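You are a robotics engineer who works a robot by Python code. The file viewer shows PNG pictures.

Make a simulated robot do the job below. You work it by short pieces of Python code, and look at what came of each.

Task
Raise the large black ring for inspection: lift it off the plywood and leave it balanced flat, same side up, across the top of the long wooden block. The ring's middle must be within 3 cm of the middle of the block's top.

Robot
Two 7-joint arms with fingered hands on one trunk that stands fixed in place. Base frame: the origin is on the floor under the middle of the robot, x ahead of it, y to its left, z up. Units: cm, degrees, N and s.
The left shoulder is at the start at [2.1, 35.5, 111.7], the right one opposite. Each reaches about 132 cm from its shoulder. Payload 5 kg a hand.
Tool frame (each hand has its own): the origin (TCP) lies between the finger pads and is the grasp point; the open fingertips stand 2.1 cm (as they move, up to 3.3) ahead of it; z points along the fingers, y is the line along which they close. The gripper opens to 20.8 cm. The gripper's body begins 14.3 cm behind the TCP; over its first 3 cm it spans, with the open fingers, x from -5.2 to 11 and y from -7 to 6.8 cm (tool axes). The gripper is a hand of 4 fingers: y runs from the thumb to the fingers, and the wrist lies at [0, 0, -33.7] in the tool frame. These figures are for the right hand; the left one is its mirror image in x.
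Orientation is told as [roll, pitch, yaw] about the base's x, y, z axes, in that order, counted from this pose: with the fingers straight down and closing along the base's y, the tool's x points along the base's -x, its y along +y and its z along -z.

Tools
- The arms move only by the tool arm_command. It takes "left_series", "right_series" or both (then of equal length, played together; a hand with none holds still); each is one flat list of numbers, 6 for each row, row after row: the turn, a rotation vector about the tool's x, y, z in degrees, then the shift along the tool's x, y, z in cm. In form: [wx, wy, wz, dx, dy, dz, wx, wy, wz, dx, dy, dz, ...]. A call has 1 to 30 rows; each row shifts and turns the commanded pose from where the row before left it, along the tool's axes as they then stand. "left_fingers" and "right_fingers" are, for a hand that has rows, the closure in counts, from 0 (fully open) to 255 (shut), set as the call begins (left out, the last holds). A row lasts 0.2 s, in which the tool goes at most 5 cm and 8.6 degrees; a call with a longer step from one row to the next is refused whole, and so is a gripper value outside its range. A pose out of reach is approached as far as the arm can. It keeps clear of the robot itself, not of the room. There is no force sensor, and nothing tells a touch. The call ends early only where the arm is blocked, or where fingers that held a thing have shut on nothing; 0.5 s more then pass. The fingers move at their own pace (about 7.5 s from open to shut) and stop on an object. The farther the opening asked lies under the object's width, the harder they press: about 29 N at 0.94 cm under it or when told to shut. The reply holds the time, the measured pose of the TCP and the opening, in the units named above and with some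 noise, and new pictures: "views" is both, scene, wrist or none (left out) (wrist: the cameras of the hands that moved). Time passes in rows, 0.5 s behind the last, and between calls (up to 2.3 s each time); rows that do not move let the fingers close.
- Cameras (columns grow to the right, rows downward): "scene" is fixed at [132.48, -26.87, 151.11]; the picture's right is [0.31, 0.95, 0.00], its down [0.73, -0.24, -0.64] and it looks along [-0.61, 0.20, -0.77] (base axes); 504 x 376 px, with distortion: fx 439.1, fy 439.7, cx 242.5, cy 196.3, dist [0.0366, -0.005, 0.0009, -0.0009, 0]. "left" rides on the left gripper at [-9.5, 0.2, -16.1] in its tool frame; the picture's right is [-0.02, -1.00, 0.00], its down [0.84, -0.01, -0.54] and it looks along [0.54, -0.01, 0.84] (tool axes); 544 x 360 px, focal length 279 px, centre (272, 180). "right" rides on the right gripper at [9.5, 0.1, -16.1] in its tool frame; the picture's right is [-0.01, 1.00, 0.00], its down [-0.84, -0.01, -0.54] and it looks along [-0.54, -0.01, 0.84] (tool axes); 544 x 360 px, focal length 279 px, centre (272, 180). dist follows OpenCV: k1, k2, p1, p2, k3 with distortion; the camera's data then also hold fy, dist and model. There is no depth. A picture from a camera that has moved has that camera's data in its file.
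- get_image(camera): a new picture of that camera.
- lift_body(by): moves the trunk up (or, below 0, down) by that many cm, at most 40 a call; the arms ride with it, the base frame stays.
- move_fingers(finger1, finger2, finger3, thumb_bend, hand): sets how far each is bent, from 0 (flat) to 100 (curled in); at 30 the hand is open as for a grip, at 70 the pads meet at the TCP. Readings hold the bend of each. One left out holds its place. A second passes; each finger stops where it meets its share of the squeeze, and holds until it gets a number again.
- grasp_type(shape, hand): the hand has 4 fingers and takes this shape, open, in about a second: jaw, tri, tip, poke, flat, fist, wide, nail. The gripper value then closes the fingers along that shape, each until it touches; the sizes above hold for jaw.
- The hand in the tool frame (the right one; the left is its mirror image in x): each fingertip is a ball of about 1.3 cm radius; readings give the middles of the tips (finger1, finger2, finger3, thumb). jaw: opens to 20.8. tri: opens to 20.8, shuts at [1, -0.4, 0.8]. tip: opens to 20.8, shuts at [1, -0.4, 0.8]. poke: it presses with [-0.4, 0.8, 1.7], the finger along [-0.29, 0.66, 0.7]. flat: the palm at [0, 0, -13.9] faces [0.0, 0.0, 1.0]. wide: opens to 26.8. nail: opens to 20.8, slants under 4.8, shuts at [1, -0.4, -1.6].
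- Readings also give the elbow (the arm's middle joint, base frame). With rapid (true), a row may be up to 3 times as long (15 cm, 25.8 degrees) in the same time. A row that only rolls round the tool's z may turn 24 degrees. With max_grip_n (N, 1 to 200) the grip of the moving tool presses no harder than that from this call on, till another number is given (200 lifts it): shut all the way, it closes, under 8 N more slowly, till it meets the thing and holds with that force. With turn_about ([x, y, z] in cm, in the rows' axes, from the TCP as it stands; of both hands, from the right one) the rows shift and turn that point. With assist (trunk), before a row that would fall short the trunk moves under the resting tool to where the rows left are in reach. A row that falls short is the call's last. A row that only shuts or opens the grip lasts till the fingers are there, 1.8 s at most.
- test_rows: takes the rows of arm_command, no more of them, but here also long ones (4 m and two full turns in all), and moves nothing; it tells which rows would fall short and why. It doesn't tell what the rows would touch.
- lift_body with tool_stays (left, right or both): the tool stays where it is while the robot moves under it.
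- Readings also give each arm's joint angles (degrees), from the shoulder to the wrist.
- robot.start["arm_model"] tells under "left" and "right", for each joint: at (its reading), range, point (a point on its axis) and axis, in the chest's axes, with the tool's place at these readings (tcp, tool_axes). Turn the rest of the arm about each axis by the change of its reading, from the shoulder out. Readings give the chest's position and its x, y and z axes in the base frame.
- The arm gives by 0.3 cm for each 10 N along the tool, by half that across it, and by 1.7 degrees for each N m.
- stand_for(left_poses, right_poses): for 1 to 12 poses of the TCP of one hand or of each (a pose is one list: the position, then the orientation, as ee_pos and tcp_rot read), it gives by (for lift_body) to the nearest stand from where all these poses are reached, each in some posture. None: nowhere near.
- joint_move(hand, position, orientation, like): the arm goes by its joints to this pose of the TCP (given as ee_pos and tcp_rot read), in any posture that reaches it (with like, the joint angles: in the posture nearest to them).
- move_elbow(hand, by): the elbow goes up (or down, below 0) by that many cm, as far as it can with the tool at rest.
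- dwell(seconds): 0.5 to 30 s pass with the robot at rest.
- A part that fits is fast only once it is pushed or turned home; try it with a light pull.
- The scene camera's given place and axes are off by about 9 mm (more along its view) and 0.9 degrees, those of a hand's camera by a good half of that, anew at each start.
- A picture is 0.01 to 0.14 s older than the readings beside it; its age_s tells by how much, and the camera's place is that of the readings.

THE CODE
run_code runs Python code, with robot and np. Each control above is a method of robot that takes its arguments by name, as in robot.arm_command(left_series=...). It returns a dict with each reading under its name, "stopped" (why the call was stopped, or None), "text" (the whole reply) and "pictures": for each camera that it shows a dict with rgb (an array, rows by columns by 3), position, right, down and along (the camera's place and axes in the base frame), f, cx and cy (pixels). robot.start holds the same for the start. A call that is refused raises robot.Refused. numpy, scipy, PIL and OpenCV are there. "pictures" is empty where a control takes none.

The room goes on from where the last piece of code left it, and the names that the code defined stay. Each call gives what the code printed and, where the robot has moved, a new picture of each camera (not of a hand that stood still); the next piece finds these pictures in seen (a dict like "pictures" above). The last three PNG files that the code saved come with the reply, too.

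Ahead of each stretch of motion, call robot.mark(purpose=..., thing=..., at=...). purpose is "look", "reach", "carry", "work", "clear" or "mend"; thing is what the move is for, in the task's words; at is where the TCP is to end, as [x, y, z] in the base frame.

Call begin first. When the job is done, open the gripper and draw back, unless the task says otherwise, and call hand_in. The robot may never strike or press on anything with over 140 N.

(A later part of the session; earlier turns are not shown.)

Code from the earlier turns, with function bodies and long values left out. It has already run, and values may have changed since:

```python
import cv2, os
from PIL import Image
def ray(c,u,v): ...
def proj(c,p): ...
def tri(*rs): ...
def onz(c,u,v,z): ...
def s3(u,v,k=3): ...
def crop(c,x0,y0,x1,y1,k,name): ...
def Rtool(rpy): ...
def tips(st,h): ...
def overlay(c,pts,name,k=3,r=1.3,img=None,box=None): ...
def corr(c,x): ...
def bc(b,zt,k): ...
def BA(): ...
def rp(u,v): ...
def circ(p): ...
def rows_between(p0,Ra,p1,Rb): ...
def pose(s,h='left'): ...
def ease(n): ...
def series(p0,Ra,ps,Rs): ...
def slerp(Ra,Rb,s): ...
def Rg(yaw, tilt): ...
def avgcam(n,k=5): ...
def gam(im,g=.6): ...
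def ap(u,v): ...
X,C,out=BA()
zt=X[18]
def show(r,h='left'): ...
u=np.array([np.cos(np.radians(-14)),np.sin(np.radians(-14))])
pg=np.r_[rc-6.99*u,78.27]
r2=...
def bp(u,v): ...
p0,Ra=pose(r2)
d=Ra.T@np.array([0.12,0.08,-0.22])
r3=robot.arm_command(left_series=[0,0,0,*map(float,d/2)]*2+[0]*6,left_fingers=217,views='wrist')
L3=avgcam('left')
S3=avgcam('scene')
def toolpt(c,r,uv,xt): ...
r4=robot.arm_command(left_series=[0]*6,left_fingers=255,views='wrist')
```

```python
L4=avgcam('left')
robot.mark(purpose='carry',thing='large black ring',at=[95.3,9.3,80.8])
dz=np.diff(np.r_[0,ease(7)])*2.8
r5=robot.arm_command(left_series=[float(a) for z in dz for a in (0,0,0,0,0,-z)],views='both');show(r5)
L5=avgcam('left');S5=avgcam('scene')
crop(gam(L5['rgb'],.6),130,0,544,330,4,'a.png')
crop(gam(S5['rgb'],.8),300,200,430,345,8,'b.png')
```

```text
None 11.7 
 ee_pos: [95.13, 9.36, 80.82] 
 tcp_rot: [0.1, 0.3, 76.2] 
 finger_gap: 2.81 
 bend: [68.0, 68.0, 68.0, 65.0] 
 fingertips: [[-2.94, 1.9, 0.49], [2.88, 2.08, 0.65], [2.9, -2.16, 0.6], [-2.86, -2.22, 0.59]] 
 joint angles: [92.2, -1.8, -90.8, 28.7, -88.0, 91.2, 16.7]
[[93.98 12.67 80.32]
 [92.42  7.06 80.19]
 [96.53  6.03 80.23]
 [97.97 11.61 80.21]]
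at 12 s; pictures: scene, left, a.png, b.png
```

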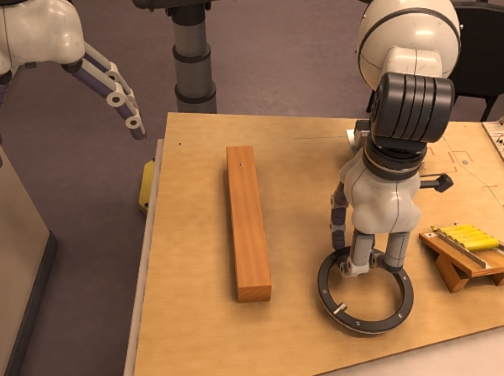

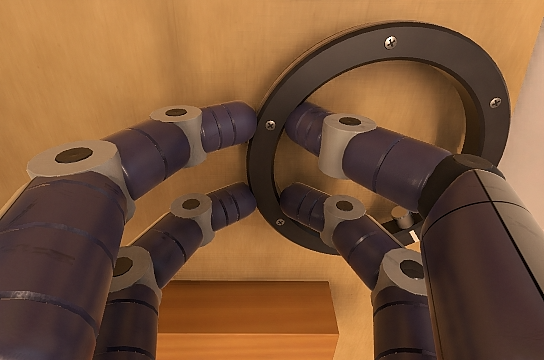

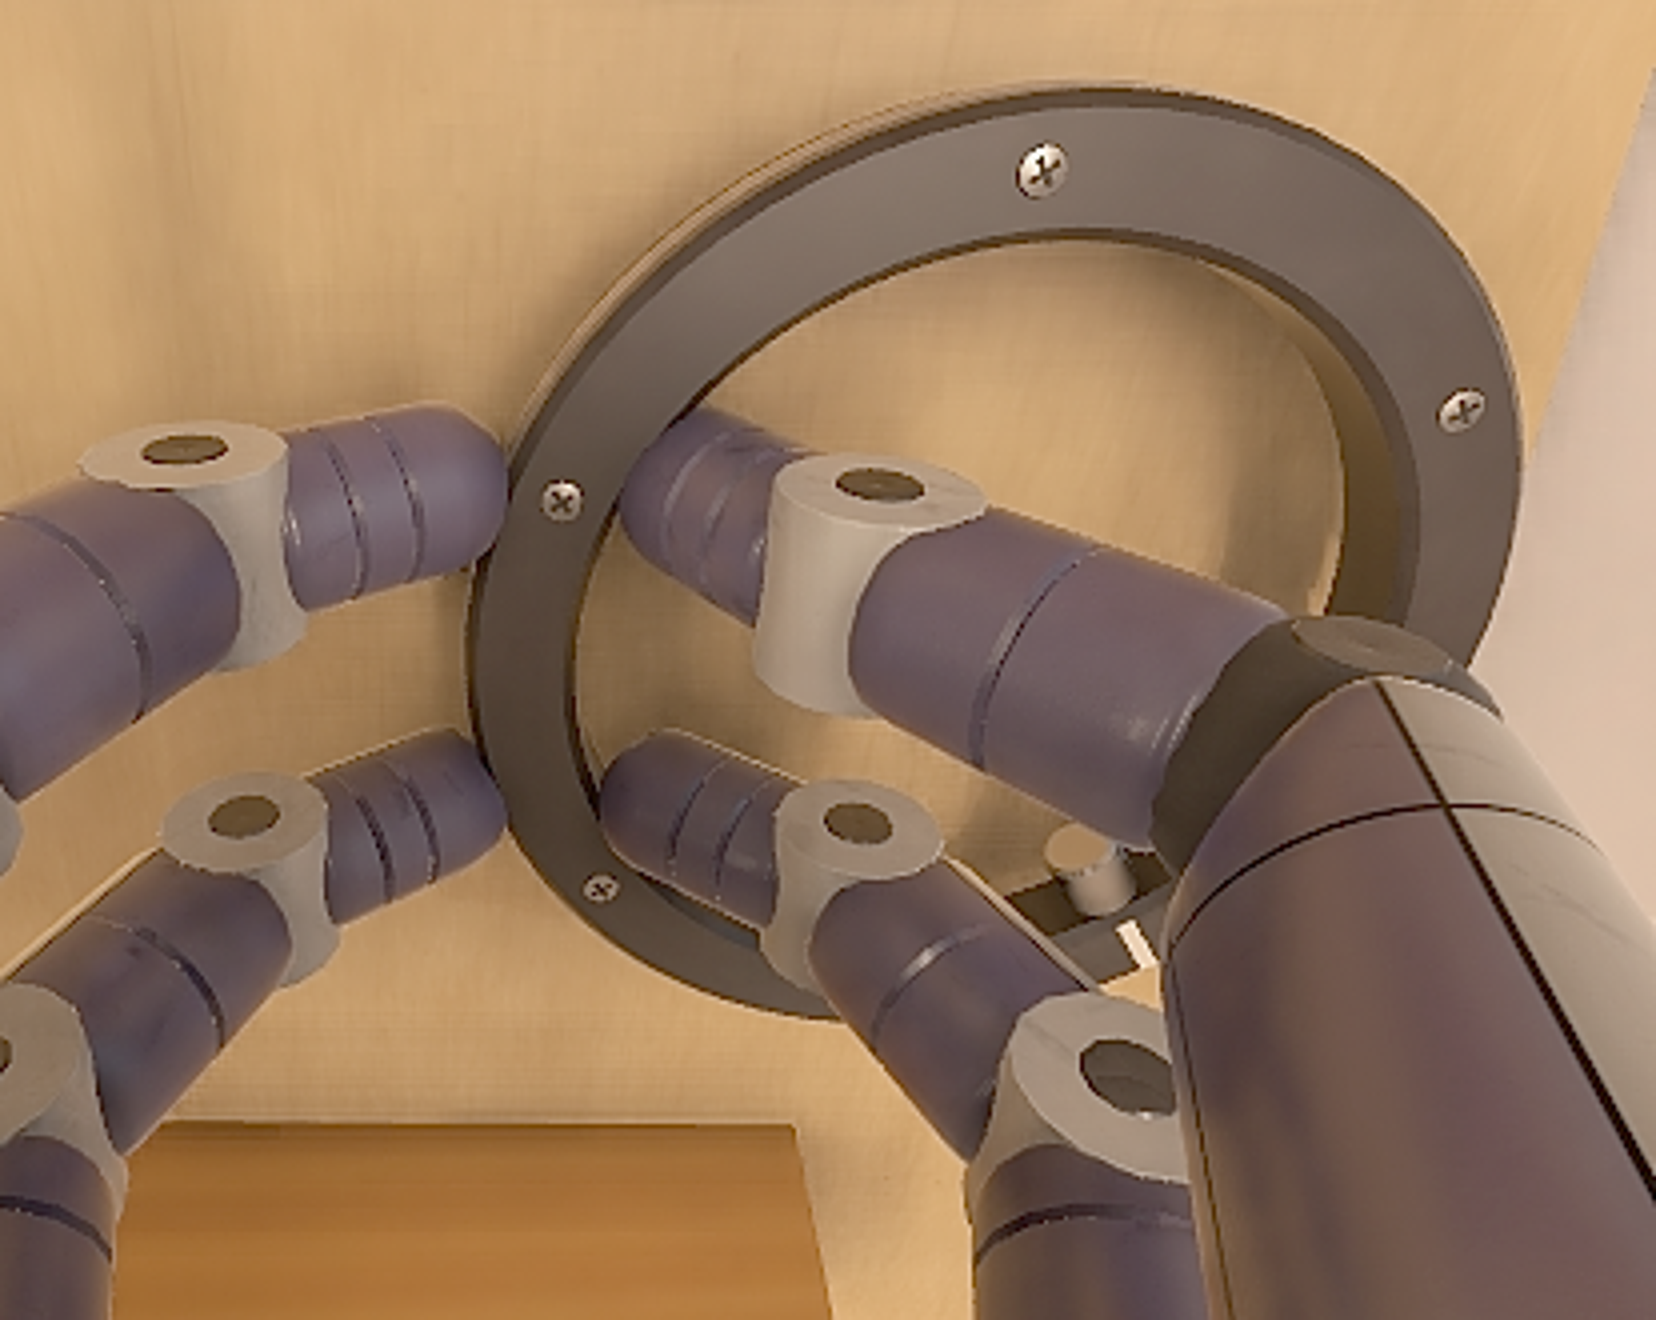

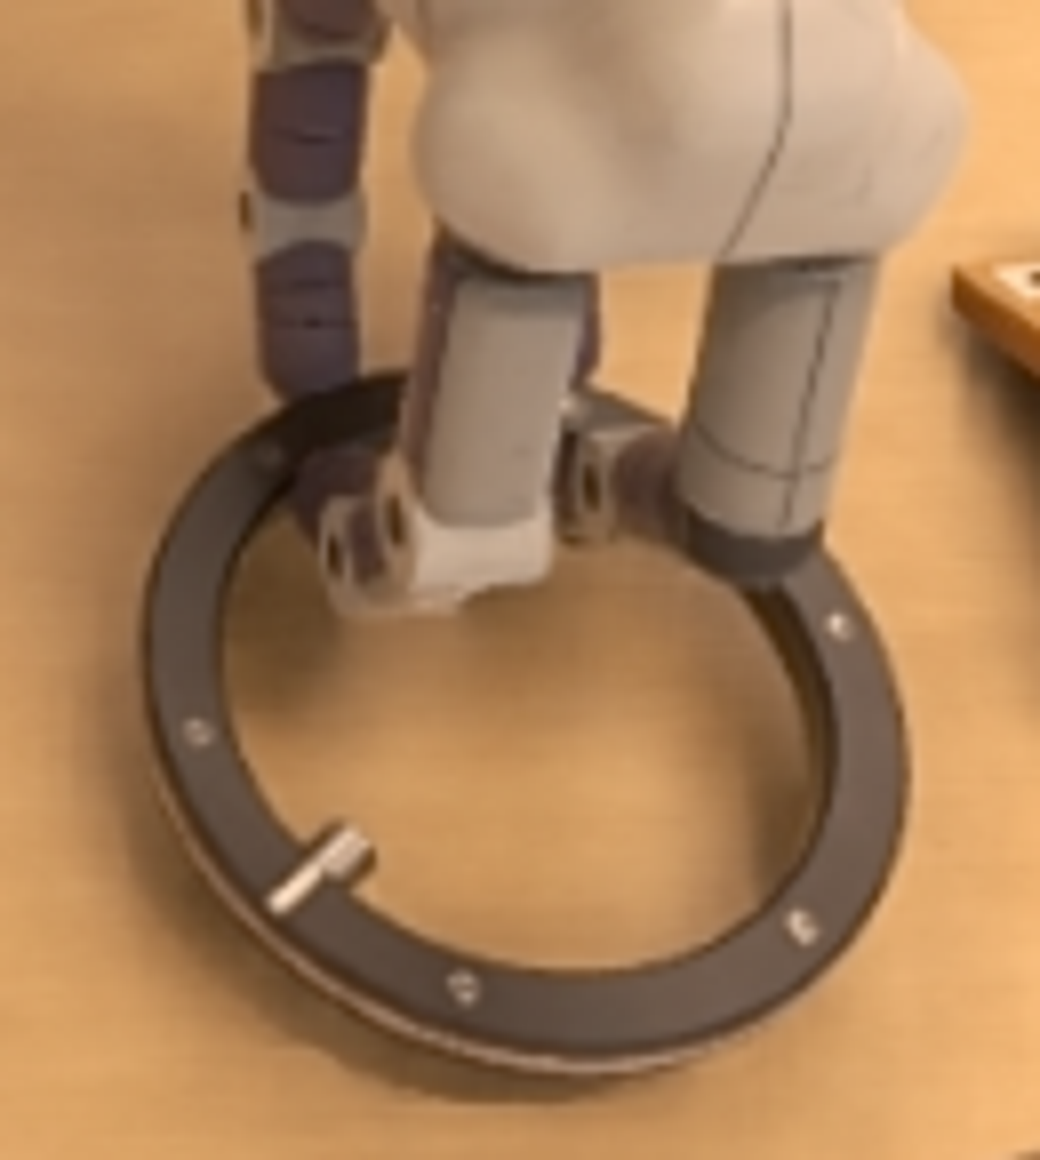

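```python
p0,Ra=pose(r5)
p1=np.array([72.75,-5.82,85.3]);Rb=Rg(76.2,0.5)
cp=np.array([p0,p0+[-1.0,0,9.5],p1+[1.5,1.0,5.0],p1])
s=ease(24)
ps=[(1-a)**3*cp[0]+3*a*(1-a)**2*cp[1]+3*a*a*(1-a)*cp[2]+a**3*cp[3] for a in s]
n=np.array([-u[1],u[0]])
print(np.array([[(p[:2]-X[19:21])@n,p[2]-2.1-82.03] for p in ps]).T)
ser=series(p0,Ra,ps,slerp(Ra,Rb,s))
t=robot.test_rows(left_series=ser);print(t['text'])
if 'every row is in reach' in t['text']:
    robot.mark(purpose='carry',thing='large black ring',at=[72.75,-5.82,84.15])
    r6=robot.arm_command(left_series=ser,views='both');show(r6)
    L6=avgcam('left');S6=avgcam('scene')
    crop(gam(L6['rgb'],.7),0,0,544,360,3,'a.png')
    crop(gam(S6['rgb'],.8),170,120,330,315,7,'b.png')
```

```text
[[20.23 20.2  20.1  19.89 19.51 18.91 18.07 16.97 15.62 14.07 12.36 10.57
   8.76  7.02  5.4   3.98  2.79  1.84  1.14  0.65  0.35  0.19  0.11  0.09]
 [-3.17 -2.76 -2.14 -1.35 -0.47  0.46  1.38  2.24  2.99  3.61  4.07  4.37
   4.49  4.46  4.28  3.98  3.58  3.13  2.66  2.2   1.79  1.46  1.25  1.17]]
every row is in reach
left fingertips at the last pose, as now bent (base frame): [[71.7, -2.5, 84.6], [70.2, -8.1, 84.5], [74.2, -9.1, 84.6], [75.7, -3.5, 84.6]]
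None 16.9 
 ee_pos: [72.78, -5.77, 85.12] 
 tcp_rot: [-0.4, 0.1, 76.3] 
 finger_gap: 2.84 
 bend: [68.0, 68.0, 68.0, 65.0] 
 fingertips: [[-2.94, 1.9, 0.49], [2.88, 2.08, 0.65], [2.9, -2.16, 0.6], [-2.86, -2.22, 0.59]] 
 joint angles: [96.1, 6.1, -89.9, 75.9, -84.9, 91.7, 56.2]
[[71.63 -2.47 84.61]
 [70.08 -8.08 84.46]
 [74.2  -9.1  84.54]
 [75.62 -3.52 84.54]]
at 17 s; pictures: scene, left, a.png, b.png
```

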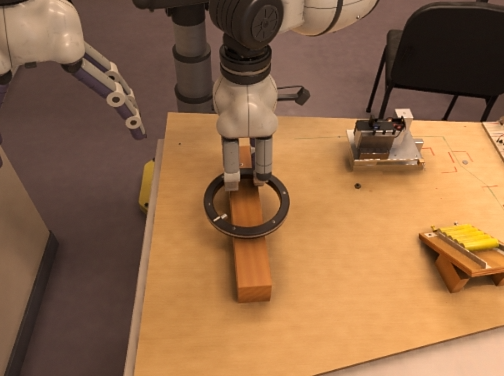

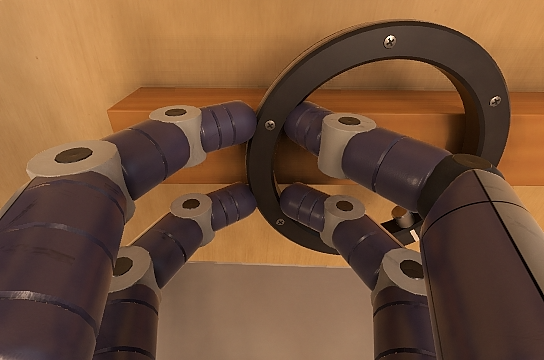

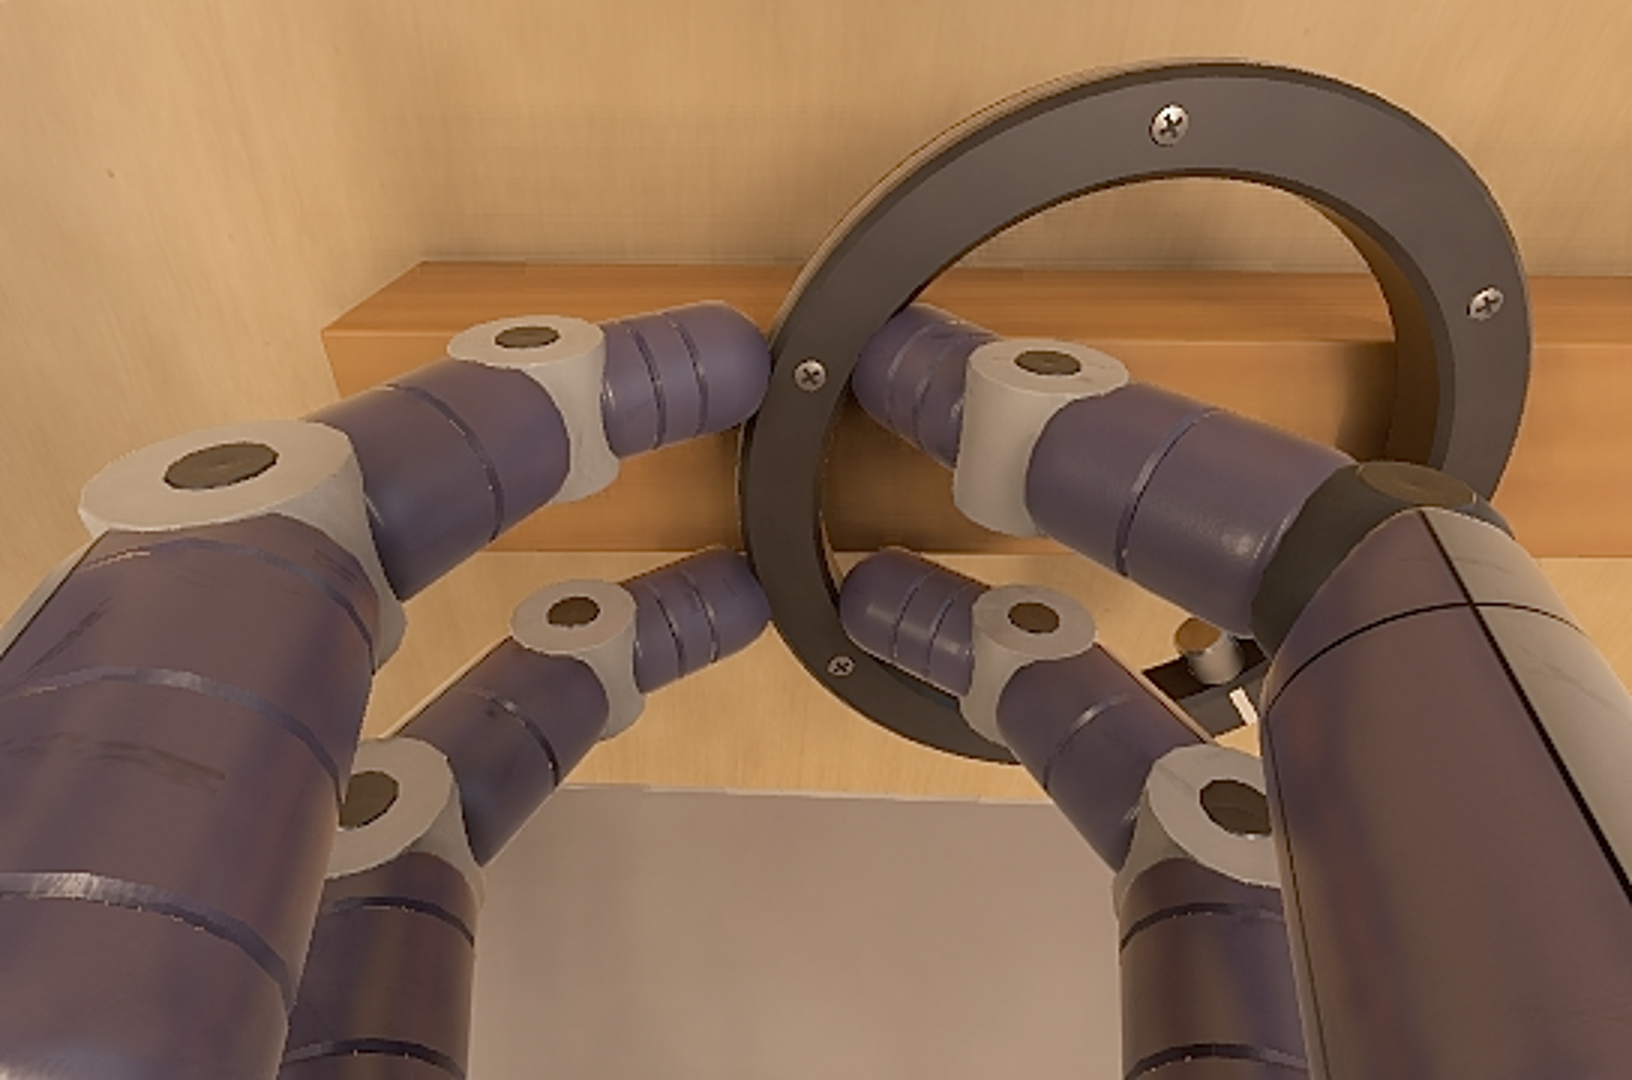

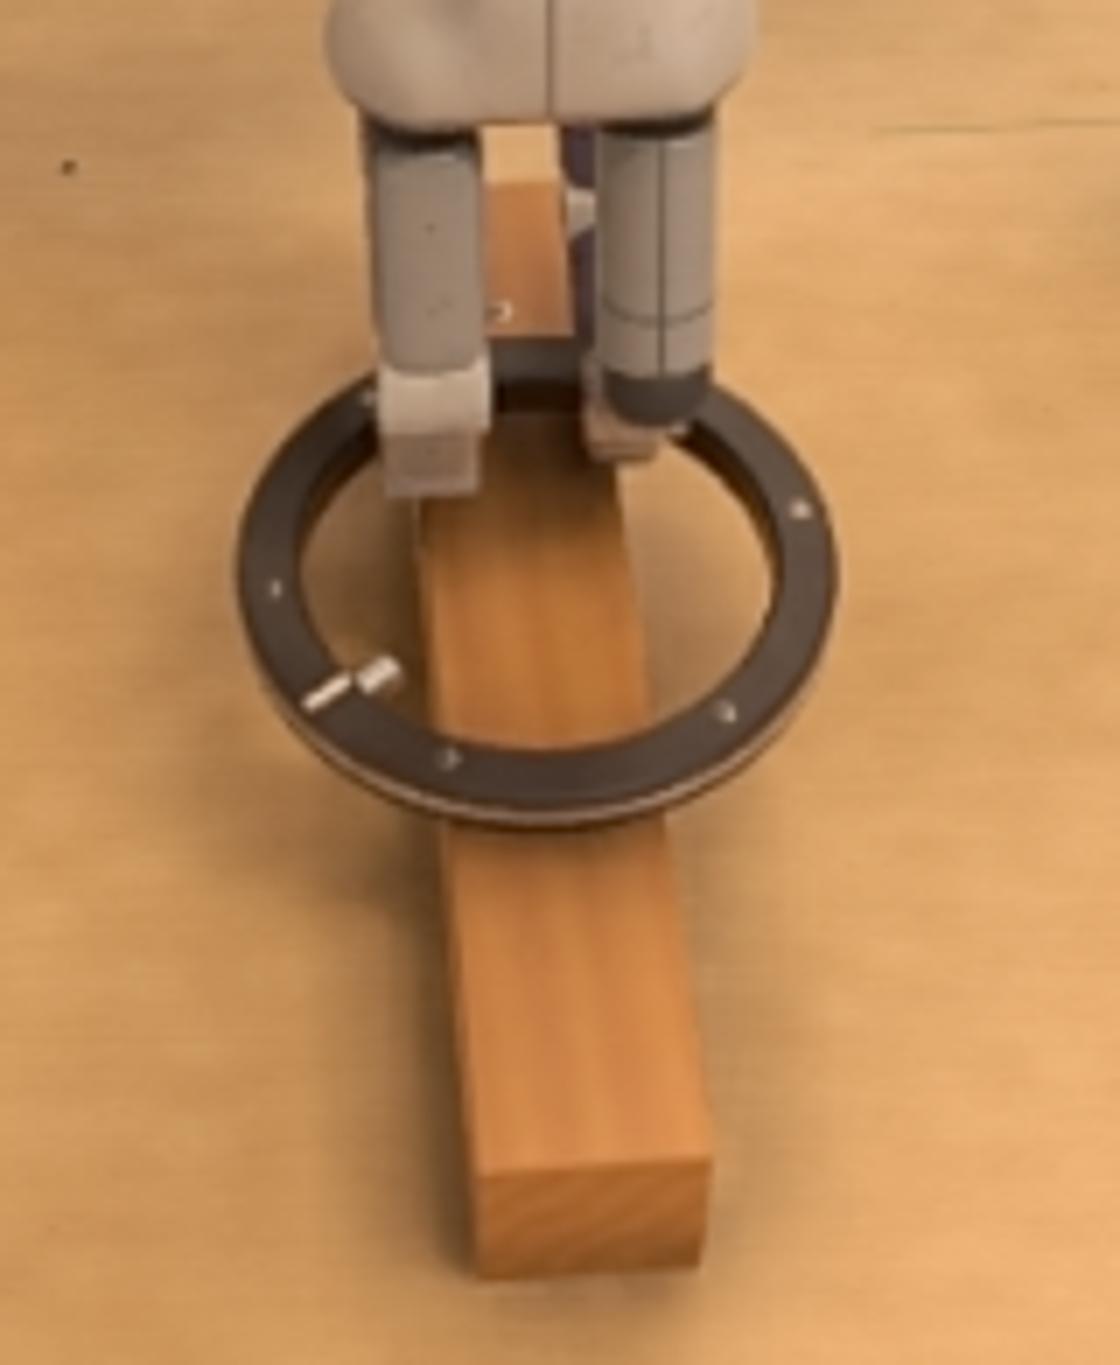

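```python
def cp7(u_,v_): return (170+(u_+.5)/7-.5,120+(v_+.5)/7-.5)
print(circ([onz(C['S'],*cp7(*q),84.65) for q in [(368,399),(800,509),(725,711),(449,757),(274,588)]]),X[19:21])
robot.mark(purpose='carry',thing='large black ring',at=[72.75,-5.82,84.15])
dz=np.diff(np.r_[0,ease(5)])*1.0
r7=robot.arm_command(left_series=[float(a) for z in dz for a in (0,0,0,0,0,z)],views='both');show(r7)
crop(gam(avgcam('left')['rgb'],.7),0,0,544,360,3,'a.png')
```

```text
(array([79.57, -7.44]), np.float64(7.640377491576177), np.float64(0.04107628083213645)) [79.59 -7.62]
None 18.1 
 ee_pos: [72.8, -5.92, 84.32] 
 tcp_rot: [-0.7, 0.1, 76.3] 
 finger_gap: 2.77 
 bend: [68.0, 68.0, 68.0, 65.0] 
 fingertips: [[-2.94, 1.9, 0.49], [2.88, 2.08, 0.65], [2.9, -2.16, 0.6], [-2.86, -2.22, 0.59]] 
 joint angles: [95.6, 6.2, -90.2, 76.3, -85.5, 91.1, 56.4]
[[71.66 -2.62 83.8 ]
 [70.1  -8.23 83.65]
 [74.22 -9.25 83.75]
 [75.64 -3.67 83.75]]
at 18 s; pictures: scene, left, a.png
```

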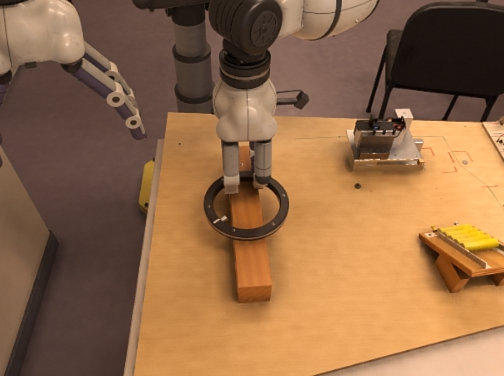

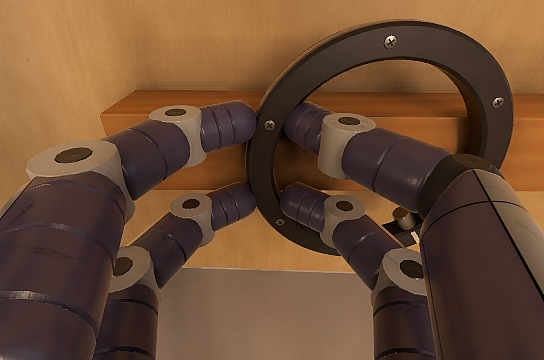

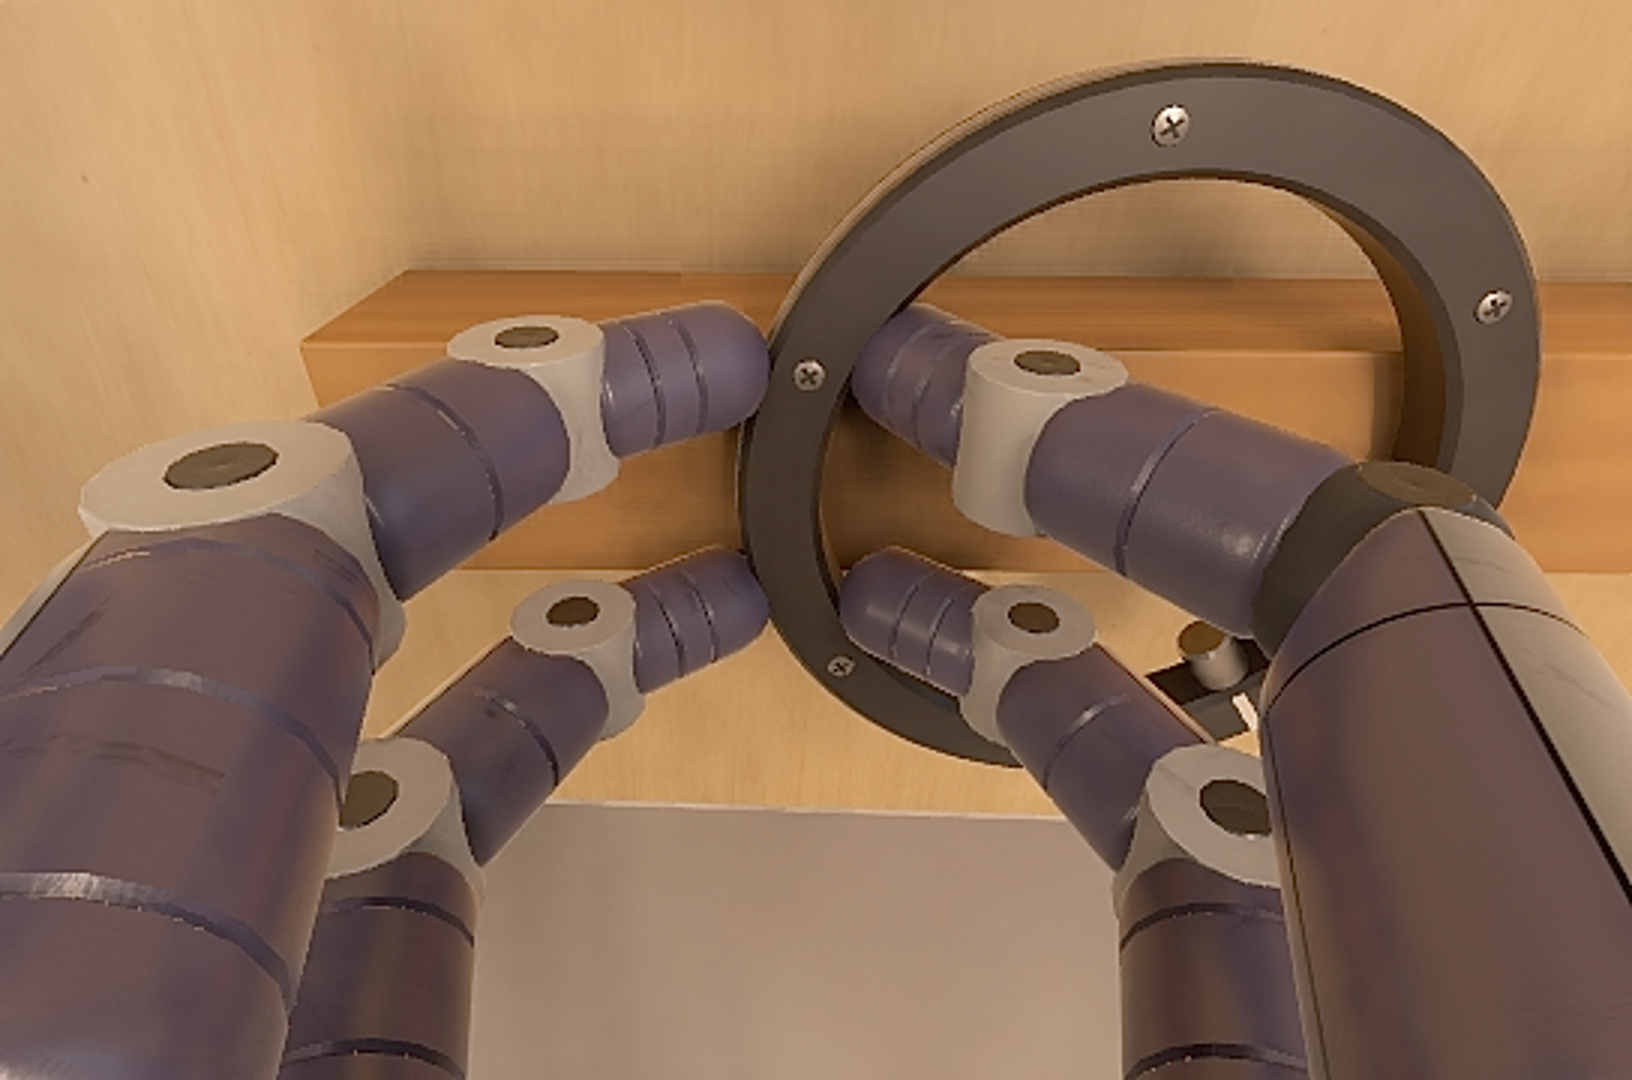

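```python
robot.mark(purpose='clear',thing='large black ring',at=[72.8,-5.9,84.5])
r8=robot.arm_command(left_series=[0]*6*3+[0,0,0,0,0,-.08]*3,left_fingers=185,views='wrist');show(r8)
```

```text
None 21.1 
 ee_pos: [72.77, -5.73, 84.6] 
 tcp_rot: [-0.4, 0.0, 76.1] 
 finger_gap: 5.71 
 bend: [60.0, 59.0, 59.0, 59.0] 
 fingertips: [[-2.89, 3.82, 0.74], [2.92, 4.23, 0.87], [2.99, -4.27, 0.88], [-2.93, -4.14, 0.84]] 
 joint angles: [95.8, 6.0, -90.1, 75.8, -85.2, 91.5, 56.1]
[[69.76 -2.01 83.83]
 [67.97 -7.55 83.7 ]
 [76.2  -9.66 83.75]
 [77.5  -3.88 83.79]]
at 21 s; pictures: scene, left
```

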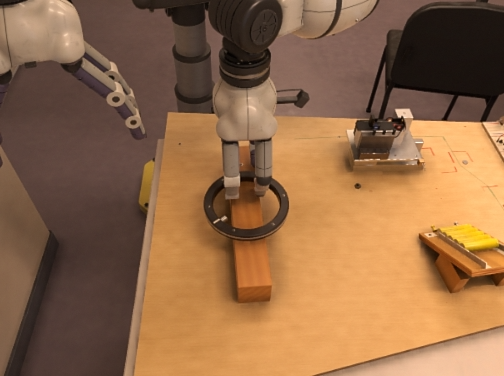

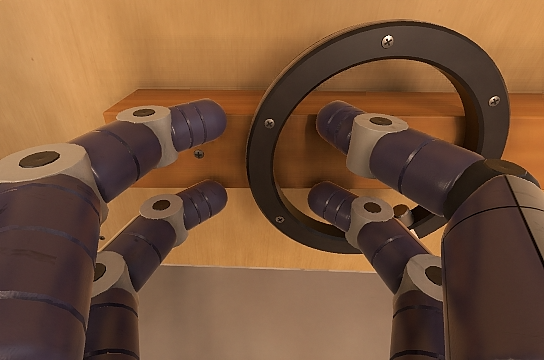

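```python
p0,Ra=pose(r8);p1=np.array([73.0,4.0,102.0])
cp=np.array([p0,p0+[0,0,10],p1+[0,-6,-3],p1]);s=ease(13)
ps=[(1-a)**3*cp[0]+3*a*(1-a)**2*cp[1]+3*a*a*(1-a)*cp[2]+a**3*cp[3] for a in s]
robot.mark(purpose='clear',thing='large black ring',at=p1.tolist())
r9=robot.arm_command(left_series=series(p0,Ra,ps,[Ra]*len(ps)),left_fingers=0,views='both');show(r9)
```

```text
None 24.0 
 ee_pos: [72.94, 4.07, 101.8] 
 tcp_rot: [-0.9, -0.1, 76.3] 
 finger_gap: 20.69 
 bend: [30.0, 30.0, 30.0, 30.0] 
 fingertips: [[-2.89, 11.75, 0.68], [2.91, 11.66, 0.82], [2.9, -11.7, 0.79], [-2.93, -11.63, 0.73]] 
 joint angles: [105.1, 14.3, -84.0, 78.5, -78.4, 101.7, 52.4]
[[ 62.22   9.66 100.94]
 [ 60.94   4.   100.79]
 [ 83.63  -1.52 101.19]
 [ 84.94   4.16 101.26]]
at 24 s; pictures: scene, left
```

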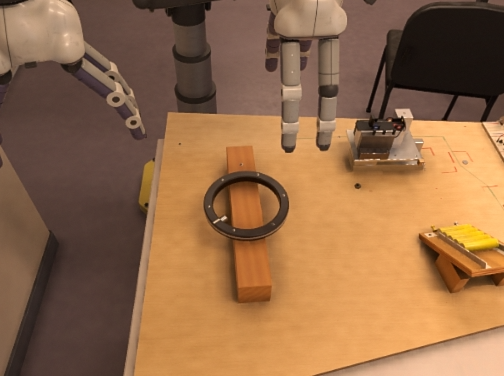

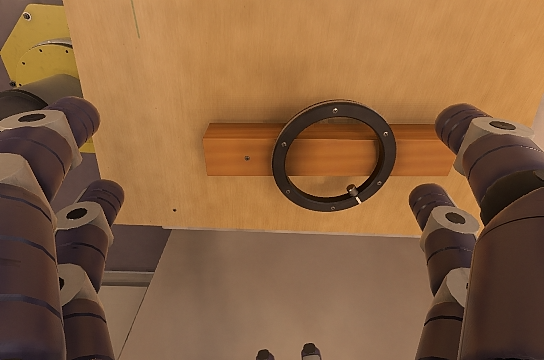

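```python
S9=avgcam('scene');k=7
im=cv2.resize(S9['rgb'],None,fx=k,fy=k,interpolation=cv2.INTER_CUBIC)
def pl(pts,col): cv2.polylines(im,[np.round((proj(C['S'],np.array(pts))+.5)*k-.5).astype(np.int32)],True,col,1)
pl([bc(X[19:25],zt,q) for q in [(-1,-1,1),(-1,1,1),(1,1,1),(1,-1,1)]],(0,255,0))
pl([[X[19]+7.65*np.cos(a),X[20]+7.65*np.sin(a),zt+X[24]+1.72] for a in np.linspace(0,6.283,60)],(0,255,255))
Image.fromarray(im[120*k:315*k,170*k:330*k]).save('final.png')
```

```text
at 24 s; pictures: final.png
```

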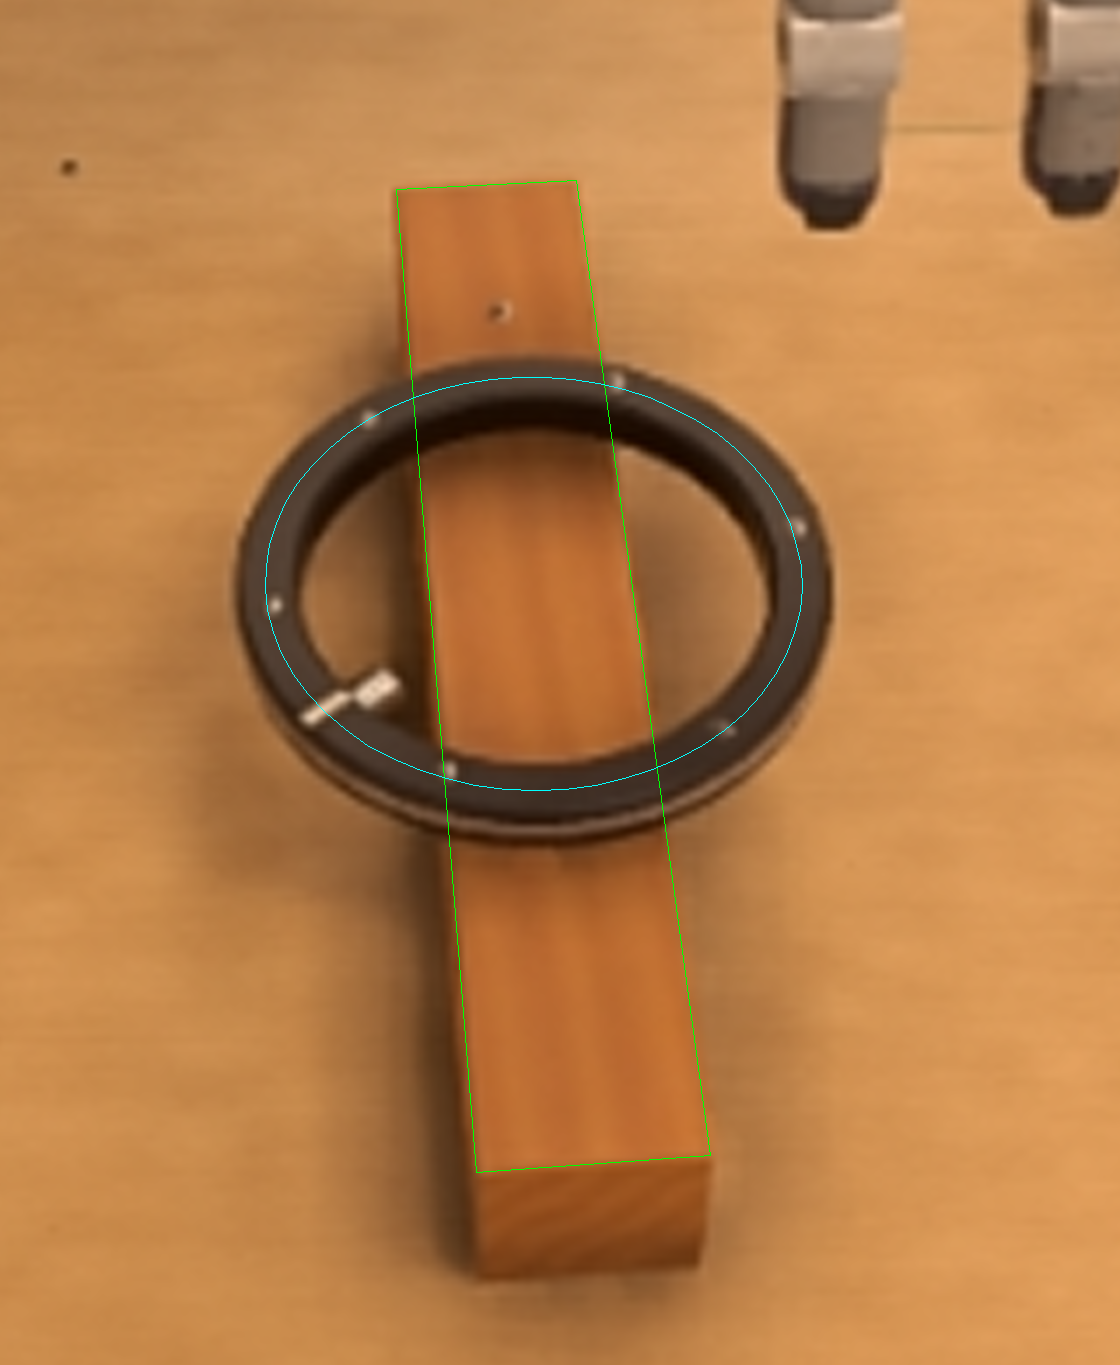

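Request:
hand_in()

```text
Handed in.
```

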